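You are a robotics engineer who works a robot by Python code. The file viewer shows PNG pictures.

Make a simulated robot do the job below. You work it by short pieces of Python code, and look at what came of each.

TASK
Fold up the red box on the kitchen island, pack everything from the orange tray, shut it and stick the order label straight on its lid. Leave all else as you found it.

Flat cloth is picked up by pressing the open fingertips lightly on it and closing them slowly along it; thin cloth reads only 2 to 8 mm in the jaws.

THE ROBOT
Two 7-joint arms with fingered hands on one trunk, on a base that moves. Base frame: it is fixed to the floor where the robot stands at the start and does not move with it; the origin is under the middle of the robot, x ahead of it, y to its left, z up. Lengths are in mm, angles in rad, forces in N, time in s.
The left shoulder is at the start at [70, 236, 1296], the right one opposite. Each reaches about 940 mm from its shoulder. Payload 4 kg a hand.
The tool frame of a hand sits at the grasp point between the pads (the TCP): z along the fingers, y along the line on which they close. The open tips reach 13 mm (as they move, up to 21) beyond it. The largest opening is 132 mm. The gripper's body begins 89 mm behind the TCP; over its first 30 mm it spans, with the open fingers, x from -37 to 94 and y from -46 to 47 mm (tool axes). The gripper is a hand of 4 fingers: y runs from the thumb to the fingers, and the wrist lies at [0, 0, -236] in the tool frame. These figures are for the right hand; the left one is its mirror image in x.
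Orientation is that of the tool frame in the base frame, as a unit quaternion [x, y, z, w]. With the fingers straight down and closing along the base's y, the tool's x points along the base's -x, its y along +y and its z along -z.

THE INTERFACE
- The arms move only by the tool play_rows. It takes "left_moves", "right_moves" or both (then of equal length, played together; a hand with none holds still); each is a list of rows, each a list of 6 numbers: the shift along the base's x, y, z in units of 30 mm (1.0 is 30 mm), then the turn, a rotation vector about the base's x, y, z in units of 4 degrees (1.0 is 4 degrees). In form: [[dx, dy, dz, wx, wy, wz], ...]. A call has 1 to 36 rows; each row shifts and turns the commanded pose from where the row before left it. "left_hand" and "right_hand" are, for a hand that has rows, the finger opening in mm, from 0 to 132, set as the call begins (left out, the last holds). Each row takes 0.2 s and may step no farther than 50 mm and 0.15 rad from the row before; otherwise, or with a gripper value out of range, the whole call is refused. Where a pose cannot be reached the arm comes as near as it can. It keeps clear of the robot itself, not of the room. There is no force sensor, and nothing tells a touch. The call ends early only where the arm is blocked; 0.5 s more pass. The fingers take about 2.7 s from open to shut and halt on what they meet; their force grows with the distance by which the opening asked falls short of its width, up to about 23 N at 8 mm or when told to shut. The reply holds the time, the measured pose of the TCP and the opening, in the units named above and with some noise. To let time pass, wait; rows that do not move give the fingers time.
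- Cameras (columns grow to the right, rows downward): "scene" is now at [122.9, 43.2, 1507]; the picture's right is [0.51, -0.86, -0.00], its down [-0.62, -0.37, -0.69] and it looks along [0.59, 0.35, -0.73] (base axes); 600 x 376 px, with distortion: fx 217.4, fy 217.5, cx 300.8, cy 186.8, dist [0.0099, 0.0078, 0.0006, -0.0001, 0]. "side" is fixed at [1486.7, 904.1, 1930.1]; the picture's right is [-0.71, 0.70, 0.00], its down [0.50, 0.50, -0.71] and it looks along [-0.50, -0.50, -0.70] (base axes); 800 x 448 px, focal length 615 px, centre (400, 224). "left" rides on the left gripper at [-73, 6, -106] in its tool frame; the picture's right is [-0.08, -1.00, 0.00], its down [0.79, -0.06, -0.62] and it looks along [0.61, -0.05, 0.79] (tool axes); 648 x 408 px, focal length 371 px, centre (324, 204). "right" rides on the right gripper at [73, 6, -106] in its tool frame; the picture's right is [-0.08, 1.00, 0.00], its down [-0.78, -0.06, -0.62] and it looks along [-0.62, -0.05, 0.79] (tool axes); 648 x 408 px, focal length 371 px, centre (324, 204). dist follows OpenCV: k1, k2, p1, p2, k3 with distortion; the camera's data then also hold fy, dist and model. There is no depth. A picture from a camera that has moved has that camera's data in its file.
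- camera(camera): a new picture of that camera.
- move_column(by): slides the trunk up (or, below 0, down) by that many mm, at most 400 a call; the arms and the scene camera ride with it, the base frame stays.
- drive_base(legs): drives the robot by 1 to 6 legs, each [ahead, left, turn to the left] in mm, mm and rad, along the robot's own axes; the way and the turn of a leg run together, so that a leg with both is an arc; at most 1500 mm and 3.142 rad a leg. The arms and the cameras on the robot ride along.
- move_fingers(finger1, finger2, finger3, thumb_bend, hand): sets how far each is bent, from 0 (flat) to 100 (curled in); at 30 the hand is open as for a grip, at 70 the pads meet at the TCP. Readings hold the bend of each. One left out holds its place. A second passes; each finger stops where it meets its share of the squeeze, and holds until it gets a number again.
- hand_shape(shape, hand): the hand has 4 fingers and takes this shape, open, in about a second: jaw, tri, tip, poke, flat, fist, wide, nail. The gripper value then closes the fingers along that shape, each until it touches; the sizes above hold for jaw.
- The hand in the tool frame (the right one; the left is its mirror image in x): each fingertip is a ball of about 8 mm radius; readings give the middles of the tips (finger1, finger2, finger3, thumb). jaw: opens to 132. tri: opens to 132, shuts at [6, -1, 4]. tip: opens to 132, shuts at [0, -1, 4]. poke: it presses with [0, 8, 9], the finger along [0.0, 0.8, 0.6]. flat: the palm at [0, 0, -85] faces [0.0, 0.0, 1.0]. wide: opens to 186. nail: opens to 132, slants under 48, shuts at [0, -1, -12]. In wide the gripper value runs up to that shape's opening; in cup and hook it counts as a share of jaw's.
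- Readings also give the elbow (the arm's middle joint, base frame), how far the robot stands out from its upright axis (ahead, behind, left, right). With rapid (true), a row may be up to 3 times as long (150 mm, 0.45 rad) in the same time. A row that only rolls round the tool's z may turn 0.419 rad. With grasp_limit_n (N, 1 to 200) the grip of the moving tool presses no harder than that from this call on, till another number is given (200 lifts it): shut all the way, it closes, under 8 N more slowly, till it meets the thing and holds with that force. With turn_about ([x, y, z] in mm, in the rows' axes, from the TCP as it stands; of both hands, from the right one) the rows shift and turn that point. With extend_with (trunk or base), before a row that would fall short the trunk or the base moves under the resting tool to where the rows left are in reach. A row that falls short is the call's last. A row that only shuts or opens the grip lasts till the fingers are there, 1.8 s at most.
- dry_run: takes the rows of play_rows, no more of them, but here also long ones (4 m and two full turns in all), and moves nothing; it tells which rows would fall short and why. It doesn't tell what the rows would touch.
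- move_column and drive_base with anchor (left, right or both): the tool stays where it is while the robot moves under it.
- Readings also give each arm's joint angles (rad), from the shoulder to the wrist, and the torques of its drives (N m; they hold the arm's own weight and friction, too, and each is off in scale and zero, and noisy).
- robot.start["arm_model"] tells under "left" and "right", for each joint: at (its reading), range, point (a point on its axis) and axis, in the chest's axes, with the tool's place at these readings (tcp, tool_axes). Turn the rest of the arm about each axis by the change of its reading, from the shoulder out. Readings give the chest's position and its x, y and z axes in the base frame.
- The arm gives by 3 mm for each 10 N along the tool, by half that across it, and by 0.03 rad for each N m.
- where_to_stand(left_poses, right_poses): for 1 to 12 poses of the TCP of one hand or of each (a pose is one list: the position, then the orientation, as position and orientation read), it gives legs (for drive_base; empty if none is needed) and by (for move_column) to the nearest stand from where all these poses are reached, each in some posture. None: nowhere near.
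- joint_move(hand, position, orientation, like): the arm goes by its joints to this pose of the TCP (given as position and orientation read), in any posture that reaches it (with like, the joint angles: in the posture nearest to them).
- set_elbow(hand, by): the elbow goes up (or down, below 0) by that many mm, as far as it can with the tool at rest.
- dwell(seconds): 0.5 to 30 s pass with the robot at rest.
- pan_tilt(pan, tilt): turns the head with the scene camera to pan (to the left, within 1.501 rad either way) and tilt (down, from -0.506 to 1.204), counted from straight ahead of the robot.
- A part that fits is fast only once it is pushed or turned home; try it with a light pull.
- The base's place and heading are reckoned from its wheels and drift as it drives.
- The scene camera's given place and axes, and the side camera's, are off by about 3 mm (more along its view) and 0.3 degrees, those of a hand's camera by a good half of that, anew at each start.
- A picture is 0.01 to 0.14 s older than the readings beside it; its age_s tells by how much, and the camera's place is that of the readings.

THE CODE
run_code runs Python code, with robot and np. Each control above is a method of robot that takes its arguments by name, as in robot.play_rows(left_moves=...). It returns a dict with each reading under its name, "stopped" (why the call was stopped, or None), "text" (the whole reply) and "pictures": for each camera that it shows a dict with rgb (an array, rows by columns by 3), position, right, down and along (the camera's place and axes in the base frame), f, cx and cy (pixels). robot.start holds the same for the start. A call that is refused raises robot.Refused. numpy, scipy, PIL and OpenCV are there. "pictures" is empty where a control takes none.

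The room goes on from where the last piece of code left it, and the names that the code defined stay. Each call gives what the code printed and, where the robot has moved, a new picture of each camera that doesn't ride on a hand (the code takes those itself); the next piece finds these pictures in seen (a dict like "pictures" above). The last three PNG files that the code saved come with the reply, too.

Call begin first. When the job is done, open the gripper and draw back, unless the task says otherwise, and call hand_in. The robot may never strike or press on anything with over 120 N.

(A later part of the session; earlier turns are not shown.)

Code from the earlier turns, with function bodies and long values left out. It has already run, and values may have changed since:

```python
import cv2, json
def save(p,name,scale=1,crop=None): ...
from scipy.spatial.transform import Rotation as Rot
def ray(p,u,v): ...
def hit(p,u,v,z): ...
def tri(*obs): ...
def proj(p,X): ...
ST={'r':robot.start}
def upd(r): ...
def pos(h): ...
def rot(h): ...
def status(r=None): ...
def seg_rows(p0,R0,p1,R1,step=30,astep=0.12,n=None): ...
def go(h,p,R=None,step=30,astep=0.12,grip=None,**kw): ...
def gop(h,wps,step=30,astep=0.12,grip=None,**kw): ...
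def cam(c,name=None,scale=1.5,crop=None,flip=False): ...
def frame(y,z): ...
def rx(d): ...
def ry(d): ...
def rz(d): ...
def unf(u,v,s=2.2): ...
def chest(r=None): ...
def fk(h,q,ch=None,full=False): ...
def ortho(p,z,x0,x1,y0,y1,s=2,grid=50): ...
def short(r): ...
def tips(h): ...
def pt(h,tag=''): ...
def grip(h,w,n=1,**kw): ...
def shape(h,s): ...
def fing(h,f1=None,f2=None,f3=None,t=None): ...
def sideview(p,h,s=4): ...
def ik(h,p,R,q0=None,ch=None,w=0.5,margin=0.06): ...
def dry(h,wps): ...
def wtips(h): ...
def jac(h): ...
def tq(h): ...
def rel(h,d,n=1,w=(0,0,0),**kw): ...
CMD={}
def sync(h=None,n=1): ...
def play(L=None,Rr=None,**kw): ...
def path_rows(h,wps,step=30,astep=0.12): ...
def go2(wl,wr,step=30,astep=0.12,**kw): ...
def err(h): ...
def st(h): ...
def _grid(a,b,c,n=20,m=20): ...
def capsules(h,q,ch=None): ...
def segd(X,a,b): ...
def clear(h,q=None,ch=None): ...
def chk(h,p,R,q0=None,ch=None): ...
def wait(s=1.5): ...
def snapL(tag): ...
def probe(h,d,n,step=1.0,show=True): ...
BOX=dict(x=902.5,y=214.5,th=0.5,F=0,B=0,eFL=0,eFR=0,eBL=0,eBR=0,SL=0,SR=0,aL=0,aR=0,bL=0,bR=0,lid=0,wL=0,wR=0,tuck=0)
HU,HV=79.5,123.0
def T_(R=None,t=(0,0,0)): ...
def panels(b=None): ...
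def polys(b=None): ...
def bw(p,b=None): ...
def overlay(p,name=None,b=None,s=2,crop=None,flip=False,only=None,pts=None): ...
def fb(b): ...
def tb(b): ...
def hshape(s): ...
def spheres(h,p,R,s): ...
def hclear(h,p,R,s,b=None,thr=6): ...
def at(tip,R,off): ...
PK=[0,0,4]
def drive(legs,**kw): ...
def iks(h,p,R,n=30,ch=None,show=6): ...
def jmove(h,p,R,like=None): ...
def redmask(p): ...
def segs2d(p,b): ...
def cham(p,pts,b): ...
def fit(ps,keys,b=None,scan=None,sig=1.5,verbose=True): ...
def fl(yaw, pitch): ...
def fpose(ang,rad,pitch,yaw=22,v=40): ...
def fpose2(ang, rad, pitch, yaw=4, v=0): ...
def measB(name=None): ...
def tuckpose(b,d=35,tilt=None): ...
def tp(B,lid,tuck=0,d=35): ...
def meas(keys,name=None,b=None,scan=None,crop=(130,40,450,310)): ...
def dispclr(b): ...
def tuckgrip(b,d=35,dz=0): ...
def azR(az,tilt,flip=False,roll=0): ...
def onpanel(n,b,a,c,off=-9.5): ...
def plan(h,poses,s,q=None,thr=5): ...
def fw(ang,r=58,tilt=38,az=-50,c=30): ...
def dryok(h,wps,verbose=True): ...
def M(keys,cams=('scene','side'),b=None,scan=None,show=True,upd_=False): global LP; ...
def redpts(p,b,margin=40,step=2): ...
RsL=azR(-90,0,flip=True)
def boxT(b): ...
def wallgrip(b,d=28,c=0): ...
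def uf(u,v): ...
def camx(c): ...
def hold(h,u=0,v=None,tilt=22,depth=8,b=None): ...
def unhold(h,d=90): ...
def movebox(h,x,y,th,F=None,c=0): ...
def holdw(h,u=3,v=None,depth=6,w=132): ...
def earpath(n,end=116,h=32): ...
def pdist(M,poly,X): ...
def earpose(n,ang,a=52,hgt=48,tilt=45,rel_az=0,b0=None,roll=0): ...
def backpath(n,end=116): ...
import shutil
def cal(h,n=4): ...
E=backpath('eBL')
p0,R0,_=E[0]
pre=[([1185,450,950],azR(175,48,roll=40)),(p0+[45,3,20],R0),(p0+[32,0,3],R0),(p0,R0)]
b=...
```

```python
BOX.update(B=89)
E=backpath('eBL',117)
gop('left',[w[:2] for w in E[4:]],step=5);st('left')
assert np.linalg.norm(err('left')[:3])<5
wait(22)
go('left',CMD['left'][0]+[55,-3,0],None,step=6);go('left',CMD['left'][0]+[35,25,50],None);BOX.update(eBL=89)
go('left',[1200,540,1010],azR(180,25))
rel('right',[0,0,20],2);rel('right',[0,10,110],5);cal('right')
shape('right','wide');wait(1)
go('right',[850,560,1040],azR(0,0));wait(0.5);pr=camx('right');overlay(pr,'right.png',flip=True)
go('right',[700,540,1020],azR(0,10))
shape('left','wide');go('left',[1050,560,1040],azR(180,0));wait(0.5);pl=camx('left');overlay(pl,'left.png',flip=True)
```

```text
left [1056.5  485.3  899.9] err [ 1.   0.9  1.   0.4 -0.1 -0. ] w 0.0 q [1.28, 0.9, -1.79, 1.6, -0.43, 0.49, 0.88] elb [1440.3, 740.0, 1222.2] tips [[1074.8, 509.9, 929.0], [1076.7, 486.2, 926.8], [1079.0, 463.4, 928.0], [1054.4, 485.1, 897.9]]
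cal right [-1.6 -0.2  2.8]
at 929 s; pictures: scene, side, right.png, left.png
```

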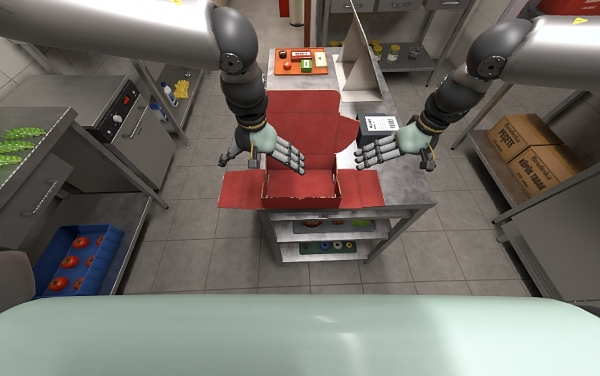

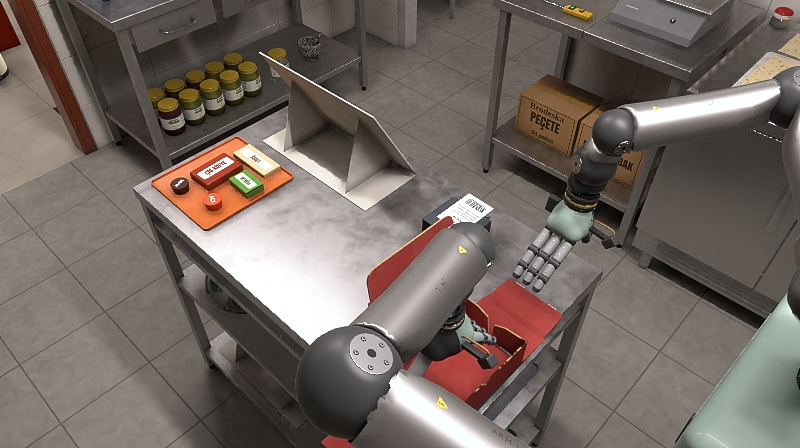

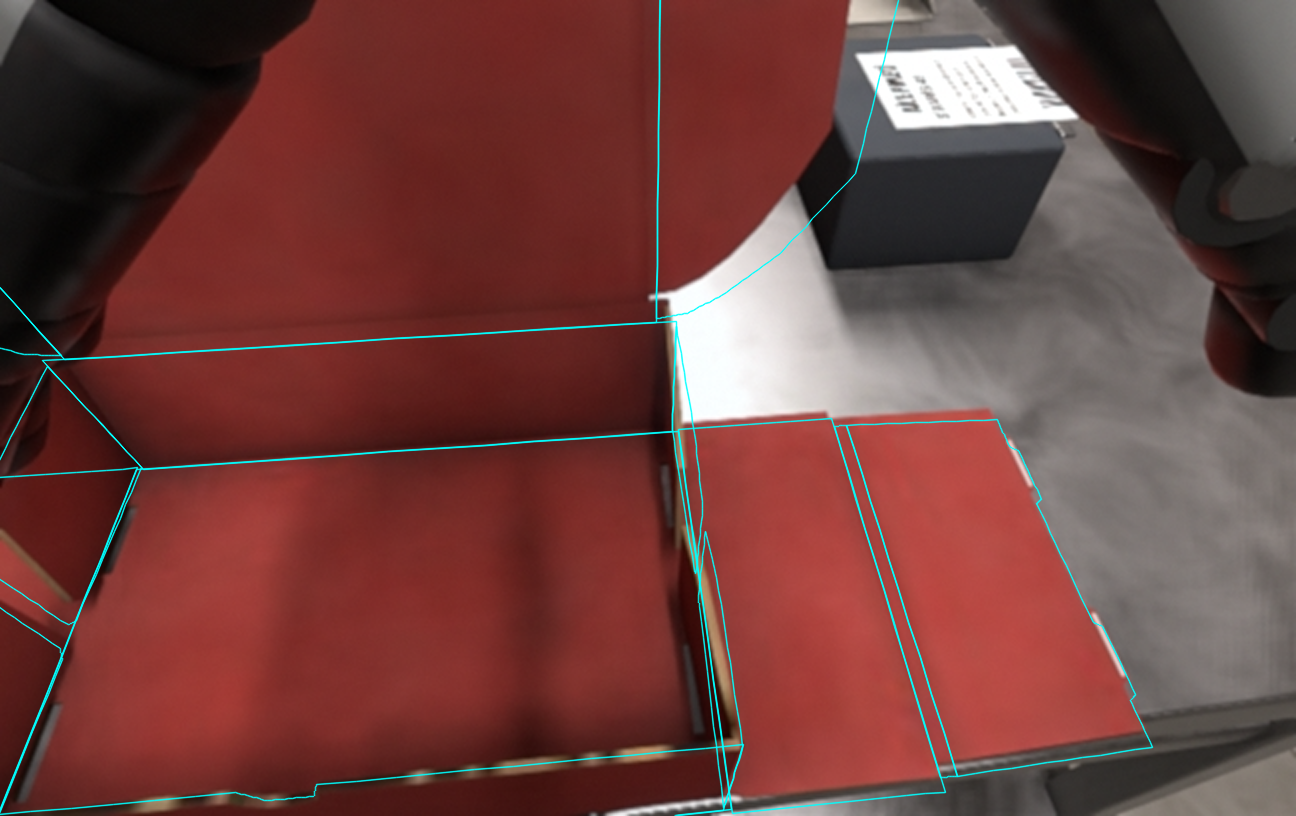

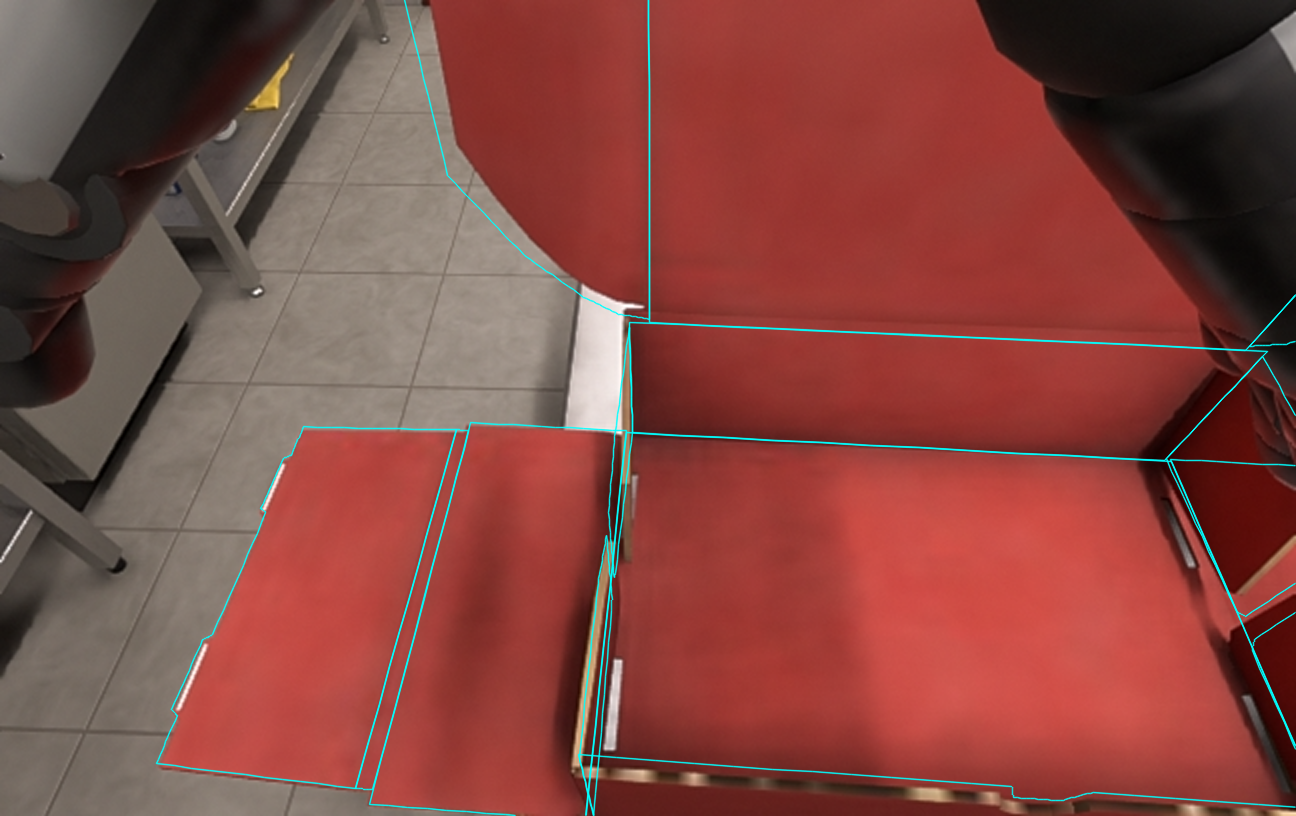

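```python
b=fit(pl,['x','y','th','B','F'],dict(BOX,B=82,F=89));b2=fit(pr,['x','y','th','B','F'],dict(BOX,B=82,F=89))
def zoom(p,box,s=5,gamma=0.7,flip=True):
    im=p['rgb'][::-1,::-1] if flip else p['rgb'];im=im[box[1]:box[3],box[0]:box[2]]
    return cv2.resize((255*(im/255.)**gamma).astype(np.uint8),None,fx=s,fy=s,interpolation=cv2.INTER_CUBIC)
save(np.hstack([zoom(pl,(250,130,370,408),4),zoom(pr,(290,130,410,408),4)]),'a.png')
```

```text
{'x': 947.3, 'y': 508.4, 'th': -89.0, 'B': 82.4, 'F': 90.5} inl 0.61
{'x': 949.0, 'y': 506.5, 'th': -89.0, 'B': 79.8, 'F': 88.5} inl 0.65
at 929 s; pictures: a.png
```

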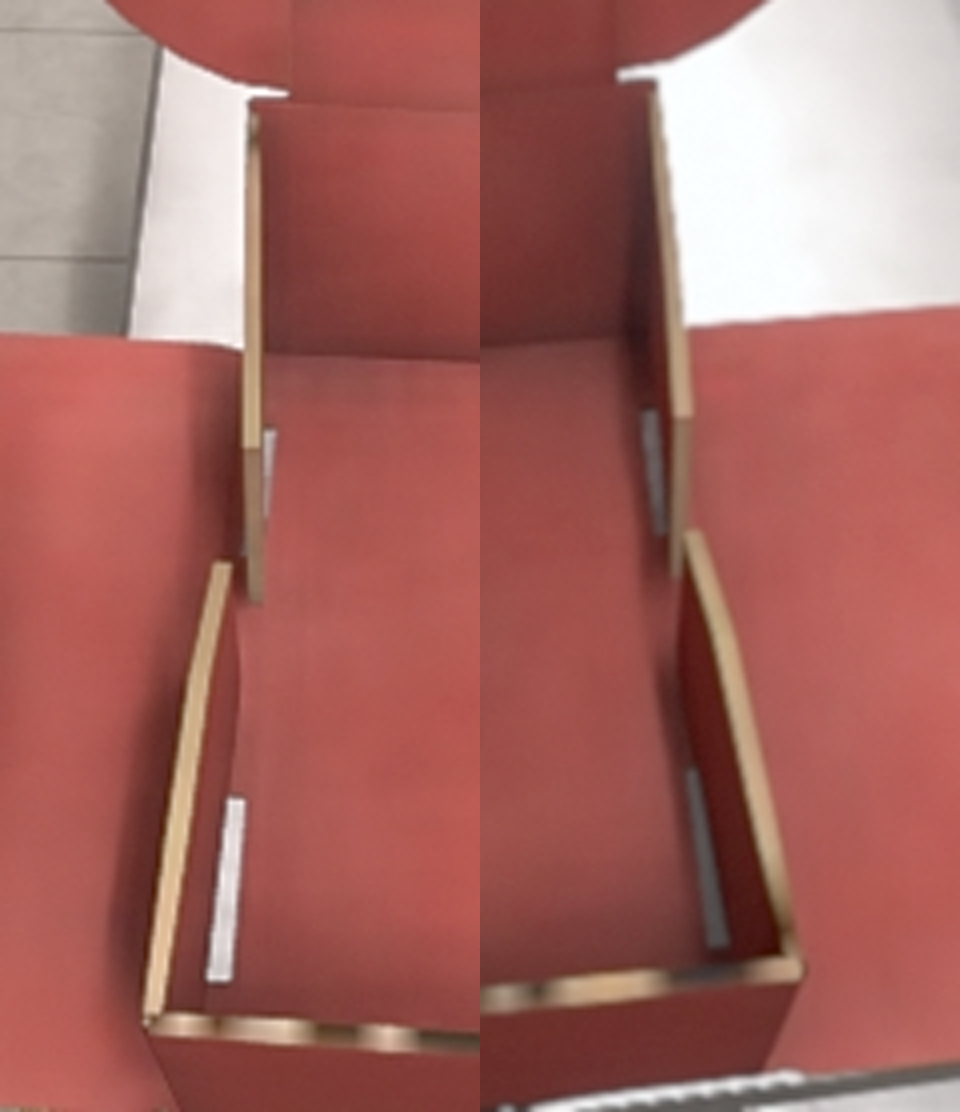

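```python
BOX.update(x=948,y=507.5,th=-89,B=81.5,F=89.5,eFL=89,eBL=92.5,eBR=90.5,eFR=91)
def sz(k,s,z,u=0):
    sg=1 if k=='L' else -1;return bw([u,sg*(HV+s),z-BOX['dz']])
def sideR(k,tilt,yaw=0): return azR(BOX['th']+(-90 if k=='L' else 90)+yaw,tilt)
def sp(k,s,z,tilt,S,ab,u=0):
    R=sideR(k,tilt);return at(sz(k,s,z,u),R,PK),R,dict(BOX,**{'S'+k:S,'a'+k:ab/2,'b'+k:ab/2})
def pol(a,r=128): return r*np.cos(np.radians(a)),r*np.sin(np.radians(a))
def ph1(k): return [sp(k,*pol(-7,134),58,0,0),sp(k,*pol(5,133),58,5,9),sp(k,*pol(20,131),56,15,20),sp(k,*pol(40),55,31,30),sp(k,*pol(60),55,50,32),sp(k,*pol(80),52,70,32),sp(k,-15,130,46,86,28),sp(k,-36,121,38,90,46),sp(k,-52,103,30,90,68),sp(k,-60,85,24,90,88)]
P1=ph1('L');plan('left',P1,'poke',thr=6)
```

```text
left [1207.4  512.   848.3] e 0.0 0.0 q [1.29, 0.99, -2.03, 1.3, -0.32, 0.94, 0.65] elb [1457.9  765.3 1223.6] clear sign/table (731, -2)
       bL:f1tip:4 bL:f2tip:4 bL:f3tip:4
left [1206.8  512.   876.2] e 0.0 0.0 q [1.36, 1.03, -2.04, 1.37, -0.37, 0.92, 0.66] elb [1467.1  773.  1239.9] clear sign/table (723, 26)
       bL:th2:4 bL:thtip:1
left [1197.4  511.9  909.5] e 0.0 0.0 q [1.46, 1.07, -2.04, 1.48, -0.45, 0.85, 0.68] elb [1475.4  780.8 1260.8] clear sign/table (706, 62)
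       bL:f1tip:5 bL:f3tip:5 bL:th2:5 bL:thtip:-0
left [1172.3  511.4  947.1] e 0.0 0.0 q [1.53, 1.1, -2.01, 1.6, -0.51, 0.78, 0.74] elb [1480.   785.8 1276.5] clear sign/table (679, 101)
       bL:th2:6 bL:thtip:-1
left [1138.2  510.8  975.6] e 0.0 0.0 q [1.57, 1.1, -1.97, 1.69, -0.52, 0.71, 0.83] elb [1478.8  783.2 1283.9] clear sign/table (649, 130)
       bL:th2:5 bL:thtip:-1
left [1096.4  510.1  991. ] e 0.0 0.0 q [1.6, 1.04, -1.94, 1.77, -0.55, 0.59, 0.93] elb [1468.6  767.2 1291.7] clear sign/table (614, 150)
       bL:th2:4 bL:thtip:-2
left [1058.9  509.4  995.3] e 0.0 0.0 q [1.65, 0.95, -1.92, 1.82, -0.62, 0.46, 1.02] elb [1448.9  741.4 1303.4] clear sign/table (582, 163)
       bL:th2:-0 bL:thtip:-6
left [1037.4  509.1  986.7] e 0.0 0.0 q [1.7, 0.84, -1.93, 1.84, -0.7, 0.35, 1.1] elb [1422.6  714.  1316.8] clear sign/table (560, 164)
       bL:th2:2 bL:thtip:-3
left [1021.   508.8  969. ] e 0.0 0.0 q [1.72, 0.71, -1.95, 1.82, -0.79, 0.27, 1.17] elb [1389.2  686.7 1326.3] clear sign/table (543, 155)
       bL:th1:4 bL:th2:-2 bL:thtip:-6
left [1012.6  508.6  951.2] e 0.0 0.0 q [1.72, 0.61, -1.97, 1.79, -0.84, 0.21, 1.22] elb [1360.8  668.  1330. ] clear sign/table (533, 143)
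       bL:th1:0 bL:th2:-3 bL:thtip:-5
at 929 s; pictures: none, as the robot has not moved
```

```python
go('left',[1200,540,1020],azR(180,25));shape('left','poke')
shape('right','flat');wait(1)
go('right',[860,530,1040],azR(0,20))
hold('right',v=-5,depth=7)
p0,R0,_=P1[0]
pre=[([1255,515,940],R0),(p0+[38,0,0],R0),(p0,R0)]
if dryok('left',pre+[w[:2] for w in P1[1:]]):
    gop('left',pre,step=14);st('left');pt('left')
    gop('left',[w[:2] for w in P1[1:5]],step=7);st('left');st('right')
    b=M(['x','y','th','SL','aL'],('scene',),dict(BOX,SL=52,aL=20,bL=8));cam('left','l.png',1.5,flip=True)
```

```text
right [930.5 507.6 879.4] err [ 1.5  0.4  6.  -0.  -0.8 -0. ] w 0.0 q [1.62, 0.46, -2.05, 1.66, -0.73, 0.14, 1.22] elb [588.4, 635.3, 1295.7] tips [[944.4, 531.2, 870.5], [964.1, 508.5, 875.6], [945.6, 485.3, 871.1], [947.7, 507.6, 883.9]]
dry left ok (rows per wp 3 )
left [1207.7  515.3  848.5] err [ 0.3  3.3  0.2  0.4 -0.5 -0.3] w 0.1 q [1.31, 0.99, -2.04, 1.32, -0.34, 0.92, 0.65] elb [1462.4, 766.7, 1227.4] tips [[1228.4, 539.1, 875.3], [1229.3, 515.1, 875.8], [1230.4, 492.9, 875.5], [1204.3, 515.2, 846.2]]
 poke 0.1 [81.0, 81.0, 81.0, 34.0] [[-23.7, 11.2, -32.0], [0.3, 11.4, -32.9], [22.5, 10.8, -33.5], [0.1, -0.1, 4.1]]
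left [1137.9  513.4  975.3] err [-0.3  2.6 -0.3  0.3 -0.3 -0.1] w 0.1 q [1.61, 1.1, -2.0, 1.71, -0.52, 0.7, 0.85] elb [1483.4, 785.3, 1282.7] tips [[1157.2, 537.3, 1003.0], [1158.2, 513.3, 1003.6], [1159.4, 491.1, 1003.3], [1134.6, 513.3, 972.8]]
right [930.8 507.3 879.3] err [ 1.8  0.1  5.9 -0.  -0.8 -0. ] w 0.0 q [1.63, 0.46, -2.05, 1.67, -0.74, 0.14, 1.22] elb [586.2, 635.1, 1294.0] tips [[944.1, 530.1, 869.9], [964.4, 508.2, 875.5], [946.3, 484.6, 869.2], [948.0, 507.3, 883.8]]
{'x': 948.1, 'y': 508.5, 'th': -89.5, 'SL': 61.1, 'aL': 8.2} inl 0.4
at 950 s; pictures: scene, side, scene.png, l.png
```

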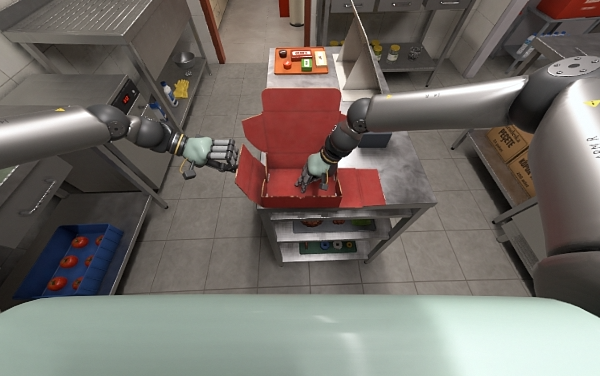

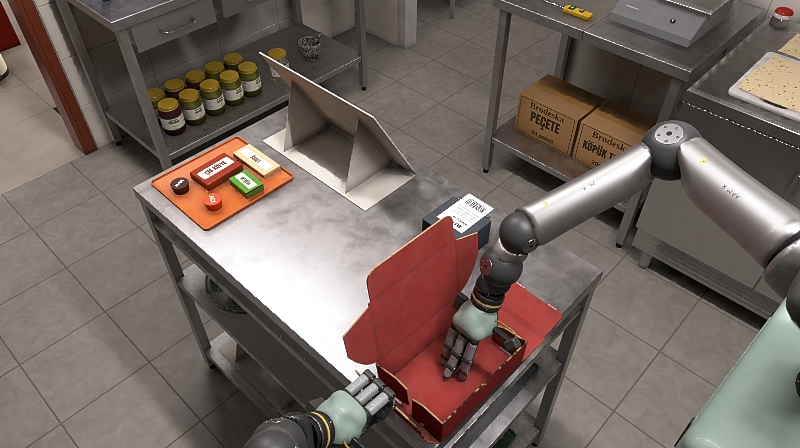

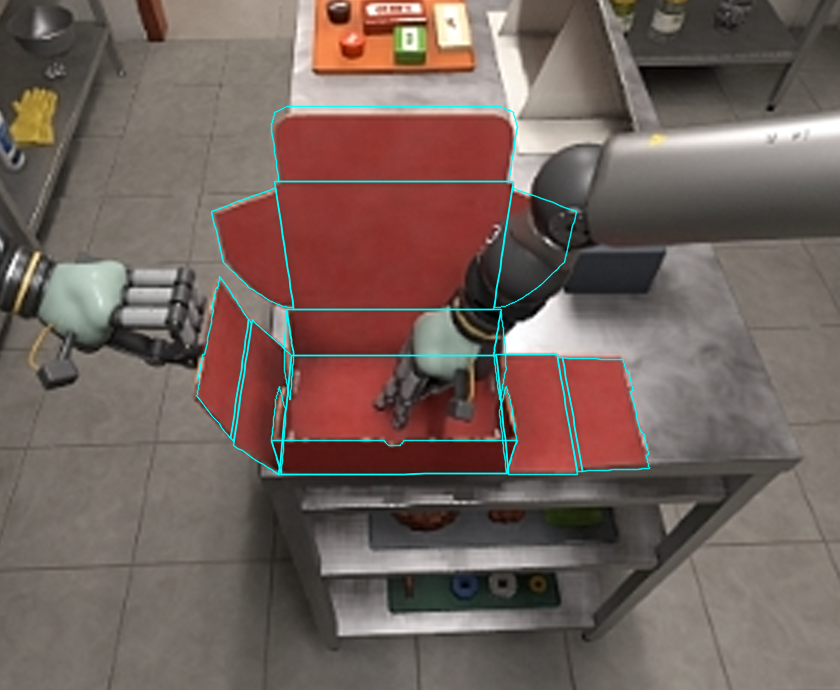

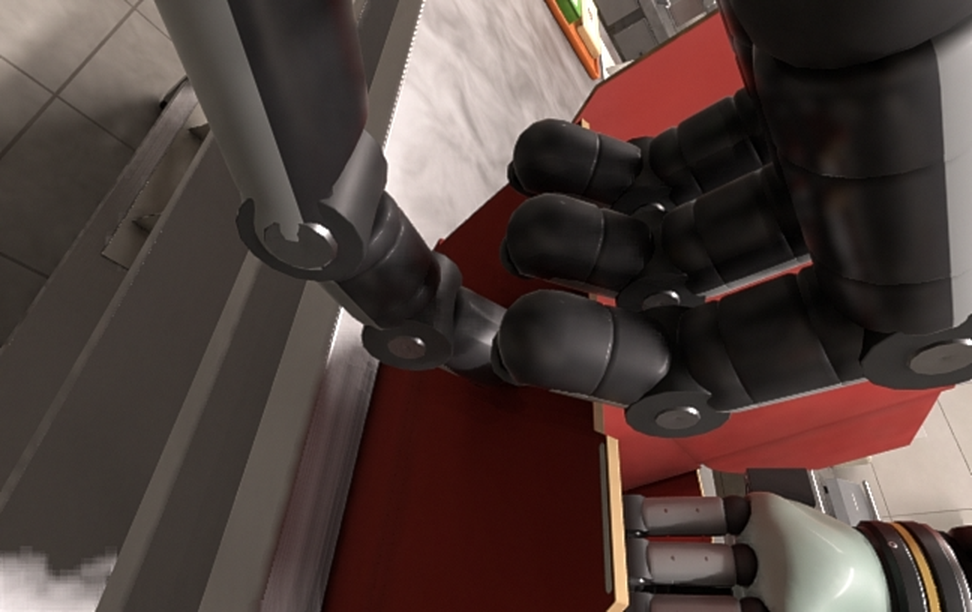

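```python
gop('left',[w[:2] for w in P1[5:8]],step=6);st('left')
b=M(['x','y','th','SL','aL'],('scene',),dict(BOX,SL=89,aL=25,bL=20));shutil.copy('scene.png','a.png')
assert np.linalg.norm(err('left')[:3]-[0,2.5,0])<4
gop('left',[w[:2] for w in P1[8:]],step=5);st('left');st('right')
b=M(['x','y','th','B'],('scene','side'),dict(BOX,SL=90,aL=45,bL=45))
```

```text
left [1038.5  510.4  987.5] err [ 1.1  1.3  0.8  0.1 -0.3 -0. ] w 0.1 q [1.73, 0.83, -1.96, 1.86, -0.7, 0.36, 1.13] elb [1420.9, 714.9, 1322.6] tips [[1048.8, 534.2, 1019.7], [1049.6, 510.2, 1020.5], [1050.8, 488.1, 1020.6], [1036.1, 510.3, 984.2]]
{'x': 949.8, 'y': 509.4, 'th': -89.3, 'SL': 94.1, 'aL': 14.5} inl 0.33
left [1011.5  509.8  952.4] err [-1.1  1.2  1.2  0.1  0.1  0. ] w 0.1 q [1.75, 0.61, -1.98, 1.8, -0.84, 0.22, 1.24] elb [1362.6, 673.6, 1333.1] tips [[1013.9, 533.5, 986.2], [1014.5, 509.5, 987.1], [1015.7, 487.3, 987.3], [1009.9, 509.7, 948.6]]
right [930.5 505.8 879. ] err [ 1.5 -1.4  5.6 -0.5 -0.8 -0.3] w 0.2 q [1.63, 0.46, -2.05, 1.68, -0.74, 0.13, 1.23] elb [588.2, 638.1, 1290.5] tips [[941.6, 529.4, 868.5], [964.1, 506.5, 875.1], [944.1, 483.0, 869.7], [947.7, 505.8, 883.5]]
{'x': 952.5, 'y': 509.3, 'th': -89.5, 'B': 82.9} inl 0.43
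at 956 s; pictures: scene, side, a.png, scene.png, side.png
```

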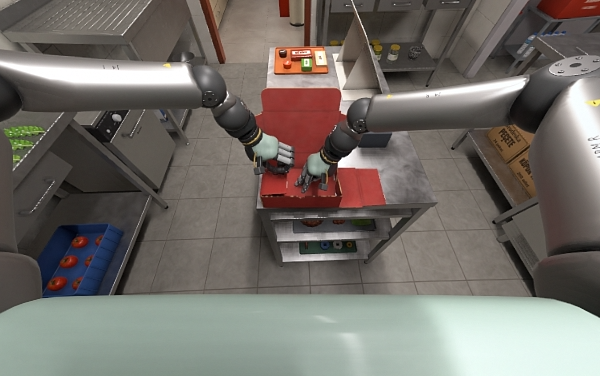

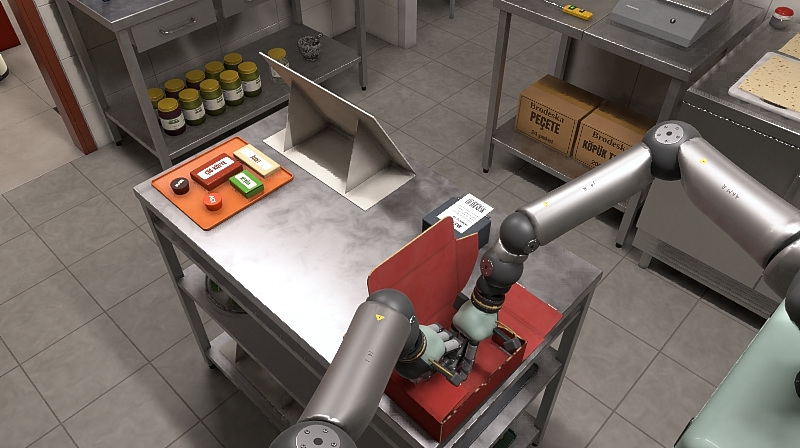

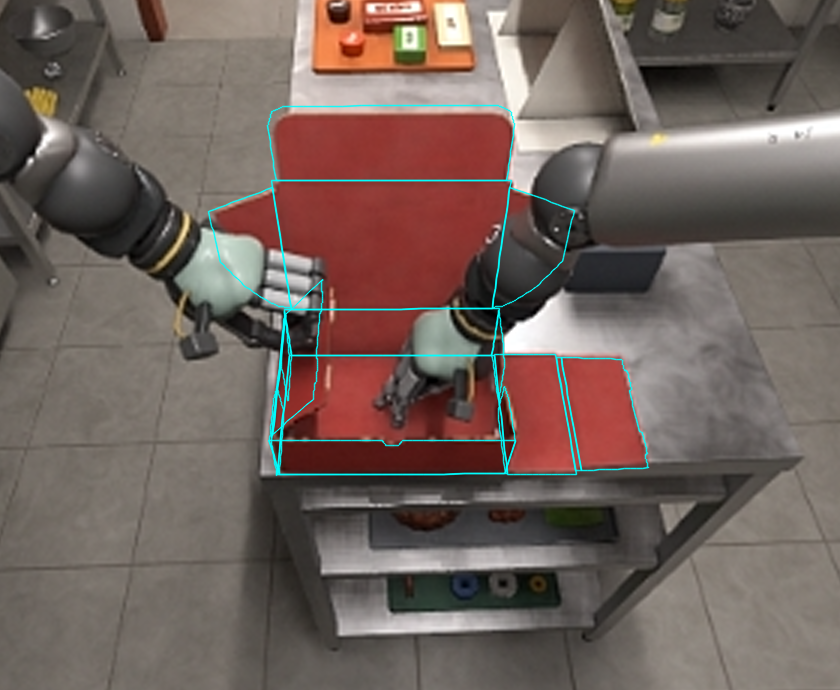

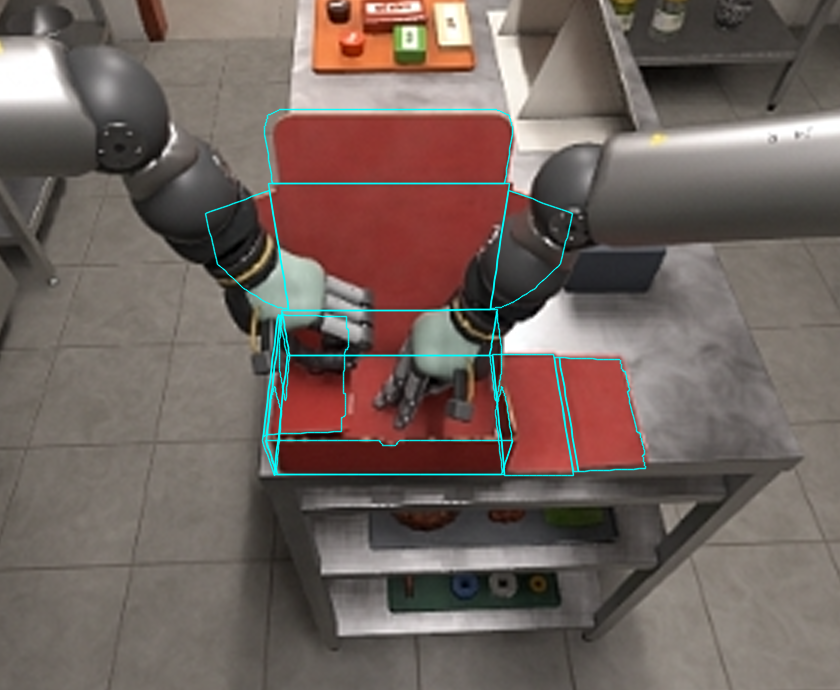

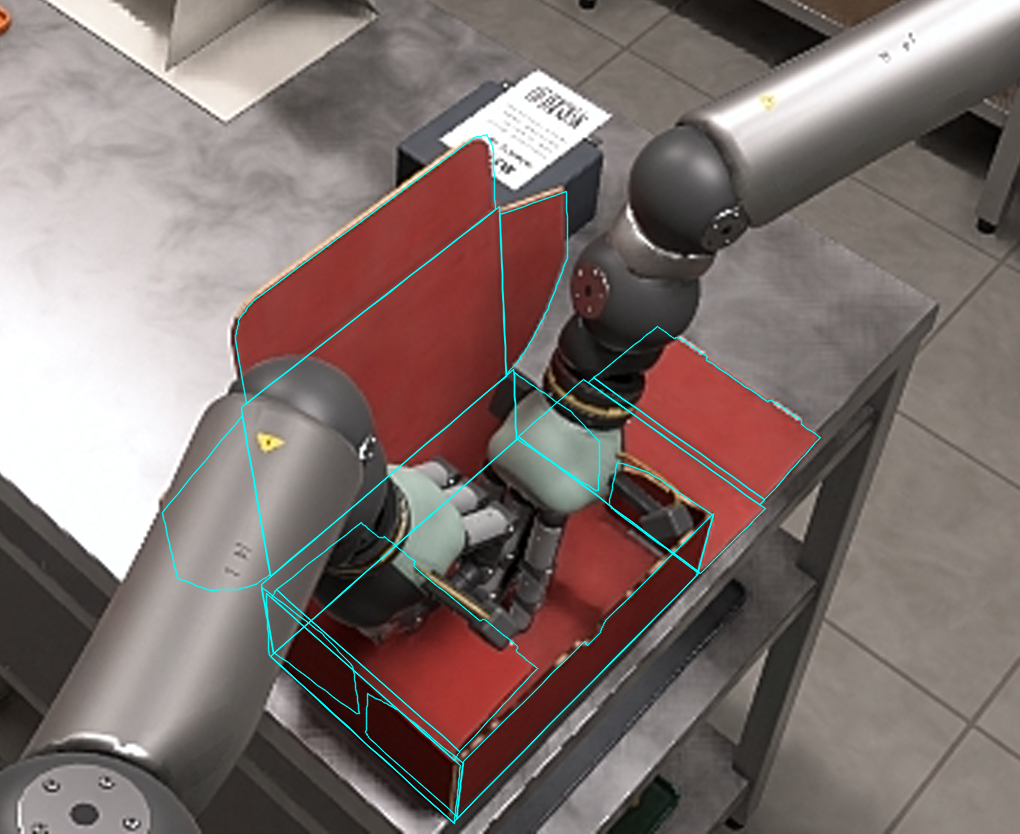

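```python
wait(25)
gop('left',[sp('L',-45,112,32,90,60)[:2],sp('L',-10,140,45,90,60)[:2],sp('L',60,140,50,90,60)[:2],sp('L',130,140,40,90,60)[:2]],step=7)
shape('left','wide');go('left',[1150,600,1060],azR(180,0));wait(1)
b=M(['SL','aL','bL'],('left',),dict(BOX,SL=68,aL=25,bL=25),scan={'SL':range(50,92,3),'aL':range(0,70,5)})
b2=M([],('scene',),b)
```

```text
{'SL': 66.8, 'aL': 106.0, 'bL': -42.4} inl 0.44
at 992 s; pictures: scene, side, left.png, scene.png
```

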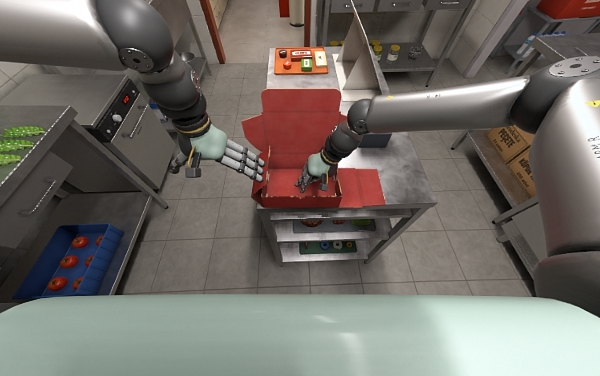

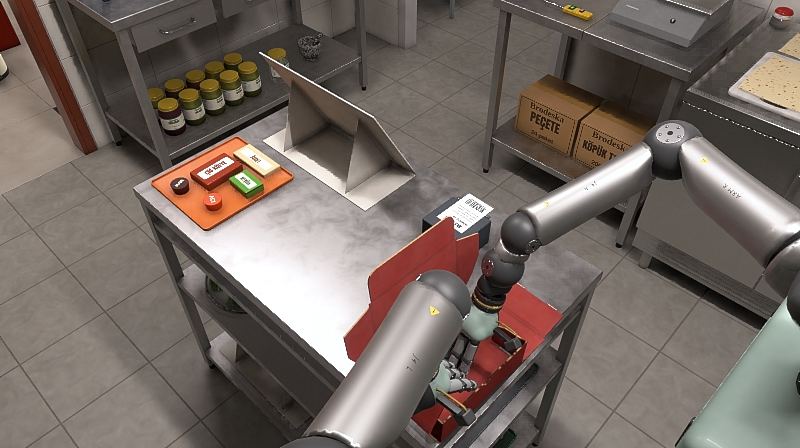

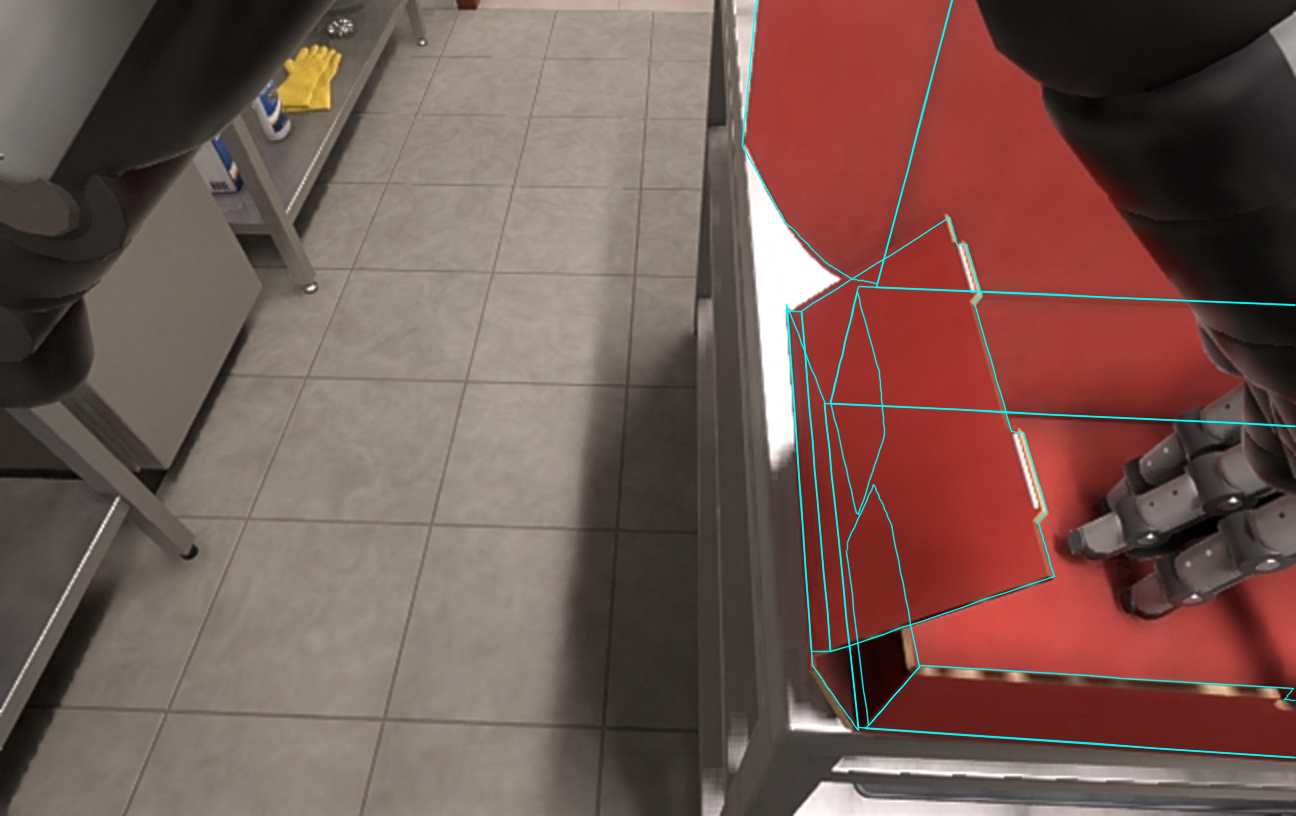

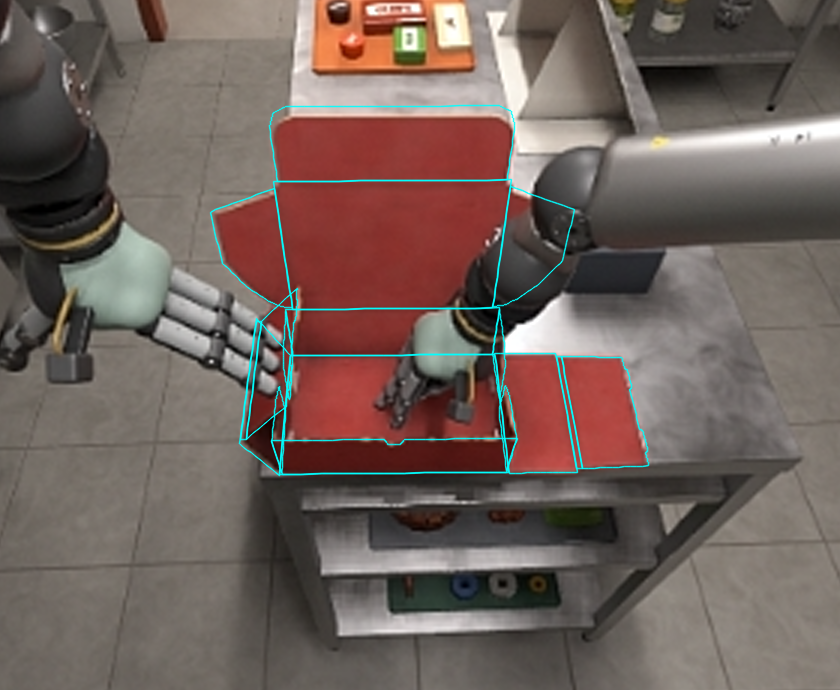

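```python
BOX.update(SL=67,aL=40,bL=24)
FT=[0,34,5]
def jp(k,s,z,tilt,S,ab,u=0):
    R=sideR(k,tilt);return at(sz(k,s,z,u),R,FT),R,dict(BOX,**{'S'+k:S,'a'+k:min(90,ab*0.6),'b'+k:ab-min(90,ab*0.6)})
def ph2(k): return [jp(k,14,130,45,67,64),jp(k,0,118,45,67,64),jp(k,-25,112,38,82,62),jp(k,-45,100,28,90,68),jp(k,-56,84,20,90,88),jp(k,-59,62,10,90,110),jp(k,-60,38,0,90,133)]
P2=ph2('L');plan('left',P2,(55,55,55,55),thr=5)
shape('left','jaw');wait(1.5);grip('left',52,9);pt('left');cal('left')
p0,R0,_=P2[0]
pre=[(p0+[50,20,40],R0),(p0,R0)]
if dryok('left',pre+[w[:2] for w in P2[1:]]):
    gop('left',pre,step=14)
    gop('left',[w[:2] for w in P2[1:5]],step=5);st('left');pt('left')
    p=camx('left');overlay(p,'a.png',P2[4][2],flip=True)
    assert np.linalg.norm(err('left')[:3])<5
    gop('left',[w[:2] for w in P2[5:]],step=4);st('left');pt('left');st('right')
    M([],('left','side'),P2[-1][2])
```

```text
left [1112.6  510.4  972. ] e 0.0 0.0 q [1.7, 1.01, -2.04, 1.77, -0.6, 0.54, 0.92] elb [1461.4  761.1 1304.7] clear sign/table (620, 141)
       
left [1098.6  510.1  960. ] e 0.0 0.0 q [1.66, 0.97, -2.04, 1.76, -0.57, 0.51, 0.94] elb [1454.9  752.4 1298.7] clear sign/table (612, 129)
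       bL:f12:5 bL:f1tip:-1 bL:f22:5 bL:f2tip:-1 bL:f32:5 bL:f3tip:-1
left [1075.9  509.7  957.5] e 0.0 0.0 q [1.71, 0.88, -2.04, 1.8, -0.65, 0.4, 1.02] elb [1434.4  729.4 1311.4] clear sign/table (589, 135)
       bL:f12:5 bL:f1tip:-2 bL:f22:5 bL:f2tip:-2 bL:f32:5 bL:f3tip:-2
left [1058.4  509.4  951. ] e 0.0 0.0 q [1.76, 0.75, -2.05, 1.81, -0.77, 0.29, 1.12] elb [1399.8  699.3 1329.6] clear sign/table (566, 139)
       bL:f12:1 bL:f1tip:-6 bL:f22:1 bL:f2tip:-6 bL:f32:1 bL:f3tip:-6
left [1048.6  509.3  939.6] e 0.0 0.0 q [1.78, 0.63, -2.06, 1.79, -0.85, 0.23, 1.2] elb [1365.  676. 1340.] clear sign/table (552, 134)
       eFL:thtip:3 SL:th2:4 SL:thtip:-1 bL:f12:2 bL:f1tip:-6 bL:f22:2 bL:f2tip:-6 bL:f32:2 bL:f3tip:-6
left [1046.3  509.2  923.5] e 0.0 0.0 q [1.8, 0.48, -2.09, 1.74, -0.96, 0.18, 1.27] elb [1318.8  653.  1348.3] clear sign/table (540, 123)
       eFL:thtip:2 SL:th2:3 SL:thtip:-1 bL:f12:2 bL:f1tip:-6 bL:f22:2 bL:f2tip:-6 bL:f32:2 bL:f3tip:-6
left [1045.   509.2  905.5] e 0.0 0.0 q [1.79, 0.31, -2.13, 1.65, -1.06, 0.17, 1.34] elb [1265.3  634.7 1348.6] clear sign/table (521, 107)
       eFL:th2:5 eFL:thtip:2 SL:th2:2 SL:thtip:-1 bL:f1tip:-1 bL:f2tip:-1 bL:f3tip:-1
 jaw 52.7 [54.0, 54.0, 55.0, 54.0] [[-23.2, 34.6, 5.1], [-0.7, 34.7, 4.6], [23.2, 33.5, 5.4], [-0.3, -35.6, 3.5]]
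cal left [-0.5  1.  -0.3]
dry left ok (rows per wp 4 )
left [1048.6  508.1  941. ] err [-0.  -1.2  1.4 -0.  -0.3 -0.3] w 53.8 q [1.78, 0.63, -2.05, 1.8, -0.86, 0.21, 1.2] elb [1368.8, 676.0, 1343.6] tips [[1014.0, 530.9, 947.8], [1014.4, 508.4, 948.4], [1015.5, 484.5, 947.2], [1082.2, 508.9, 926.1]]
 jaw 53.8 [54.0, 54.0, 54.0, 53.0] [[-23.2, 34.6, 5.1], [-0.7, 34.7, 4.6], [23.2, 33.5, 5.4], [-0.4, -36.7, 2.7]]
left [1045.8  509.5  908. ] err [ 0.8  0.3  2.5 -0.2 -0.3 -0.4] w 53.3 q [1.77, 0.32, -2.11, 1.66, -1.09, 0.14, 1.34] elb [1269.5, 631.3, 1349.3] tips [[1011.0, 532.3, 902.6], [1011.1, 509.8, 903.2], [1012.6, 485.9, 902.5], [1081.7, 509.8, 905.2]]
 jaw 53.3 [54.0, 54.0, 54.0, 54.0] [[-23.2, 34.6, 5.1], [-0.7, 34.7, 4.6], [23.2, 33.5, 5.4], [0.1, -35.9, 3.0]]
right [930.2 506.3 878.9] err [ 1.2 -0.9  5.5 -0.4 -0.9 -0.1] w 0.0 q [1.61, 0.46, -2.04, 1.67, -0.74, 0.13, 1.21] elb [584.4, 635.6, 1295.0] tips [[945.0, 529.8, 870.1], [963.8, 507.1, 875.1], [944.0, 483.0, 870.0], [947.4, 506.3, 883.5]]
at 1010 s; pictures: scene, side, a.png, left.png, side.png
```

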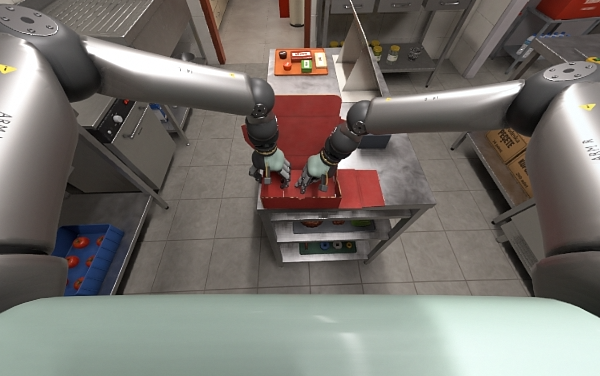

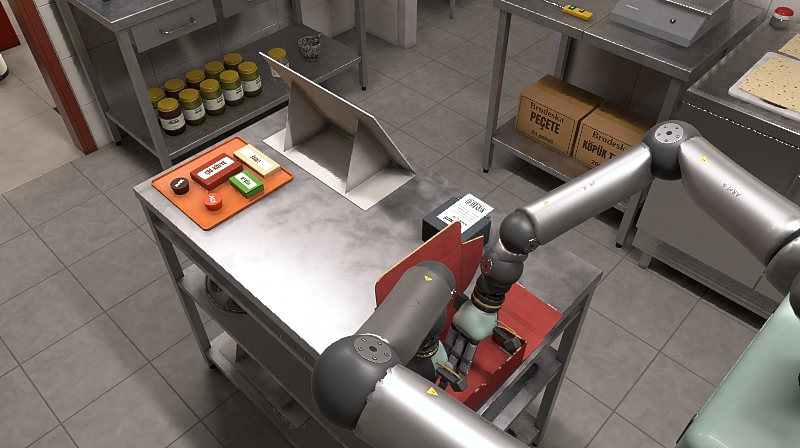

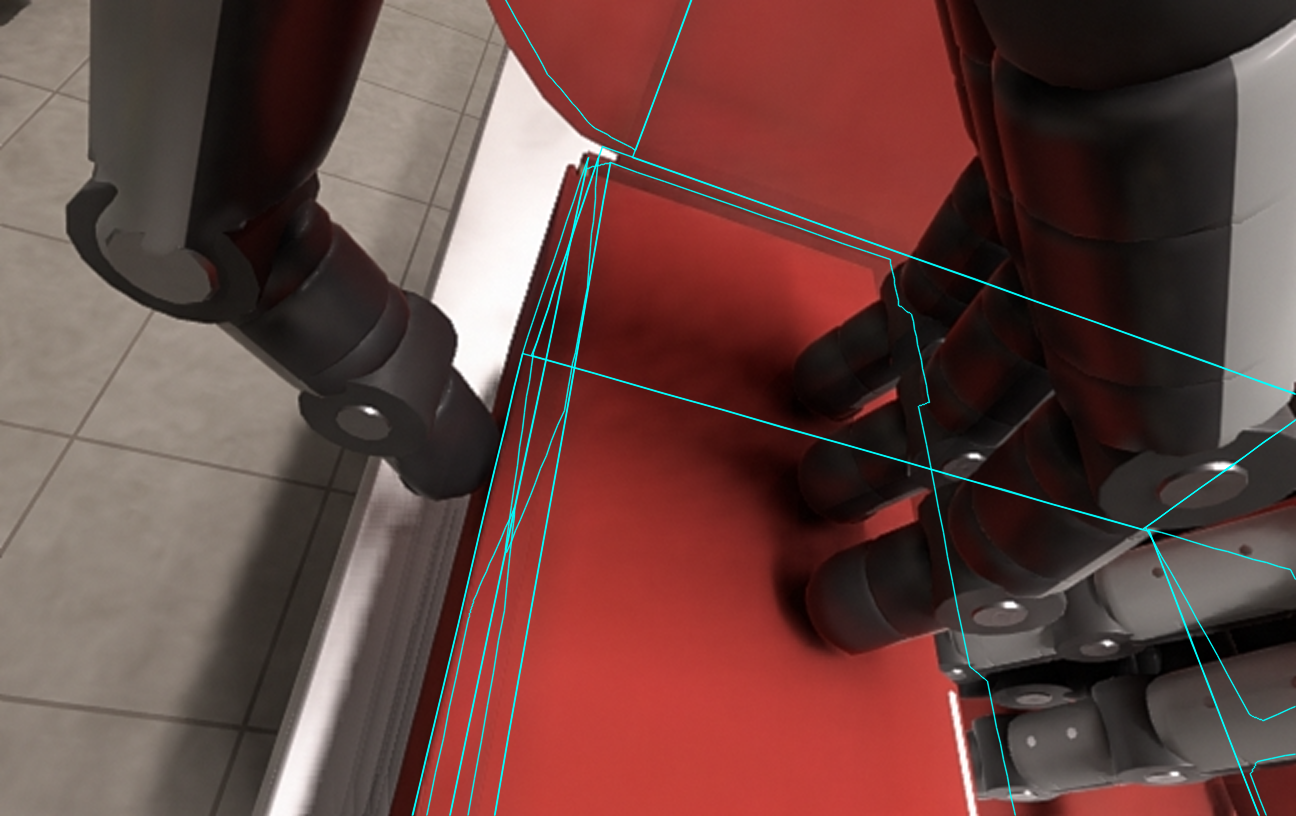

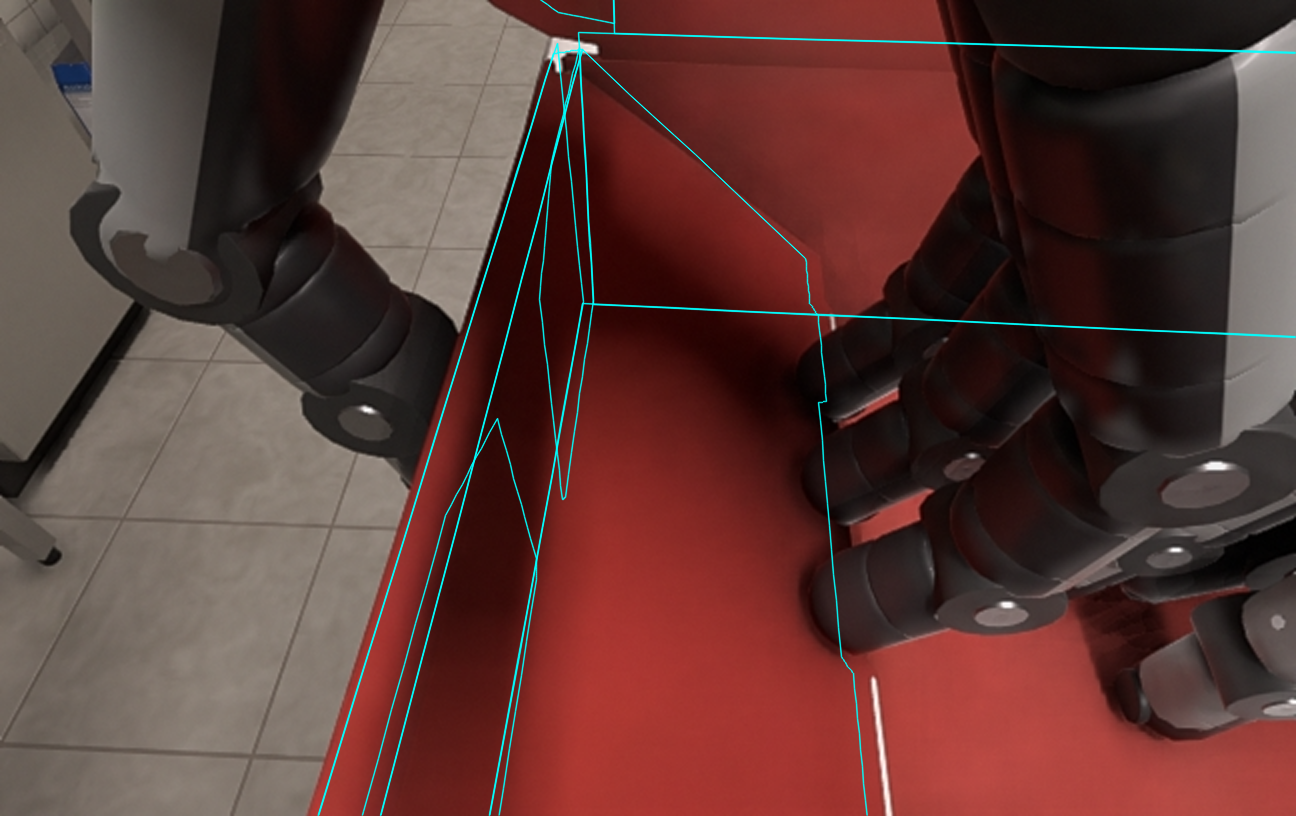

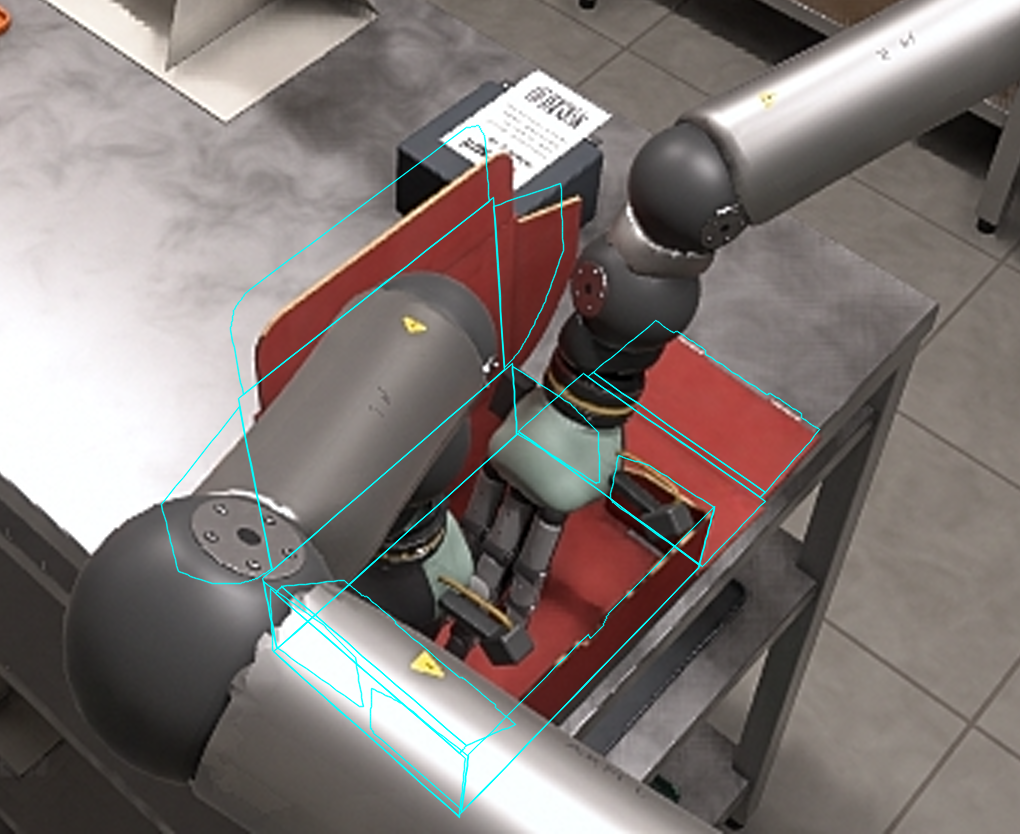

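```python
def closepose(k,w,z=36,u=0):
    R=sideR(k,0);return at(sz(k,9.8-(w/2+9.5),z,u),R,[0,0,5]),R
ims=[]
for w in(43,34,25,16):
    p_,R_=closepose('L',w);gop('left',[(p_,R_,2)],grip=w);wait(0.5);print(w,err('left'),ST['r']['left_grip_width'],tips('left')[:,1])
    ims.append(cam('left')['rgb'][::-1,::-1])
save(np.vstack([np.hstack(ims[:2]),np.hstack(ims[2:])]),'a.png',1.1)
```

```text
43 [ 0.3 -0.7  2.  -0.2 -0.3 -0.4] 40.5 [ 26.4  26.6  27.2 -30.2]
34 [ 0.  -1.   1.2 -0.2 -0.2 -0.4] 32.1 [ 24.1  23.6  23.4 -25.9]
25 [-0.8 -0.6  1.8 -0.2 -0.  -0.5] 23.9 [ 19.2  19.7  19.2 -21.3]
16 [-1.9 -1.   1.3 -0.2 -0.  -0.5] 20.5 [ 17.1  16.1  15.9 -18.3]
at 1017 s; pictures: scene, side, a.png
```

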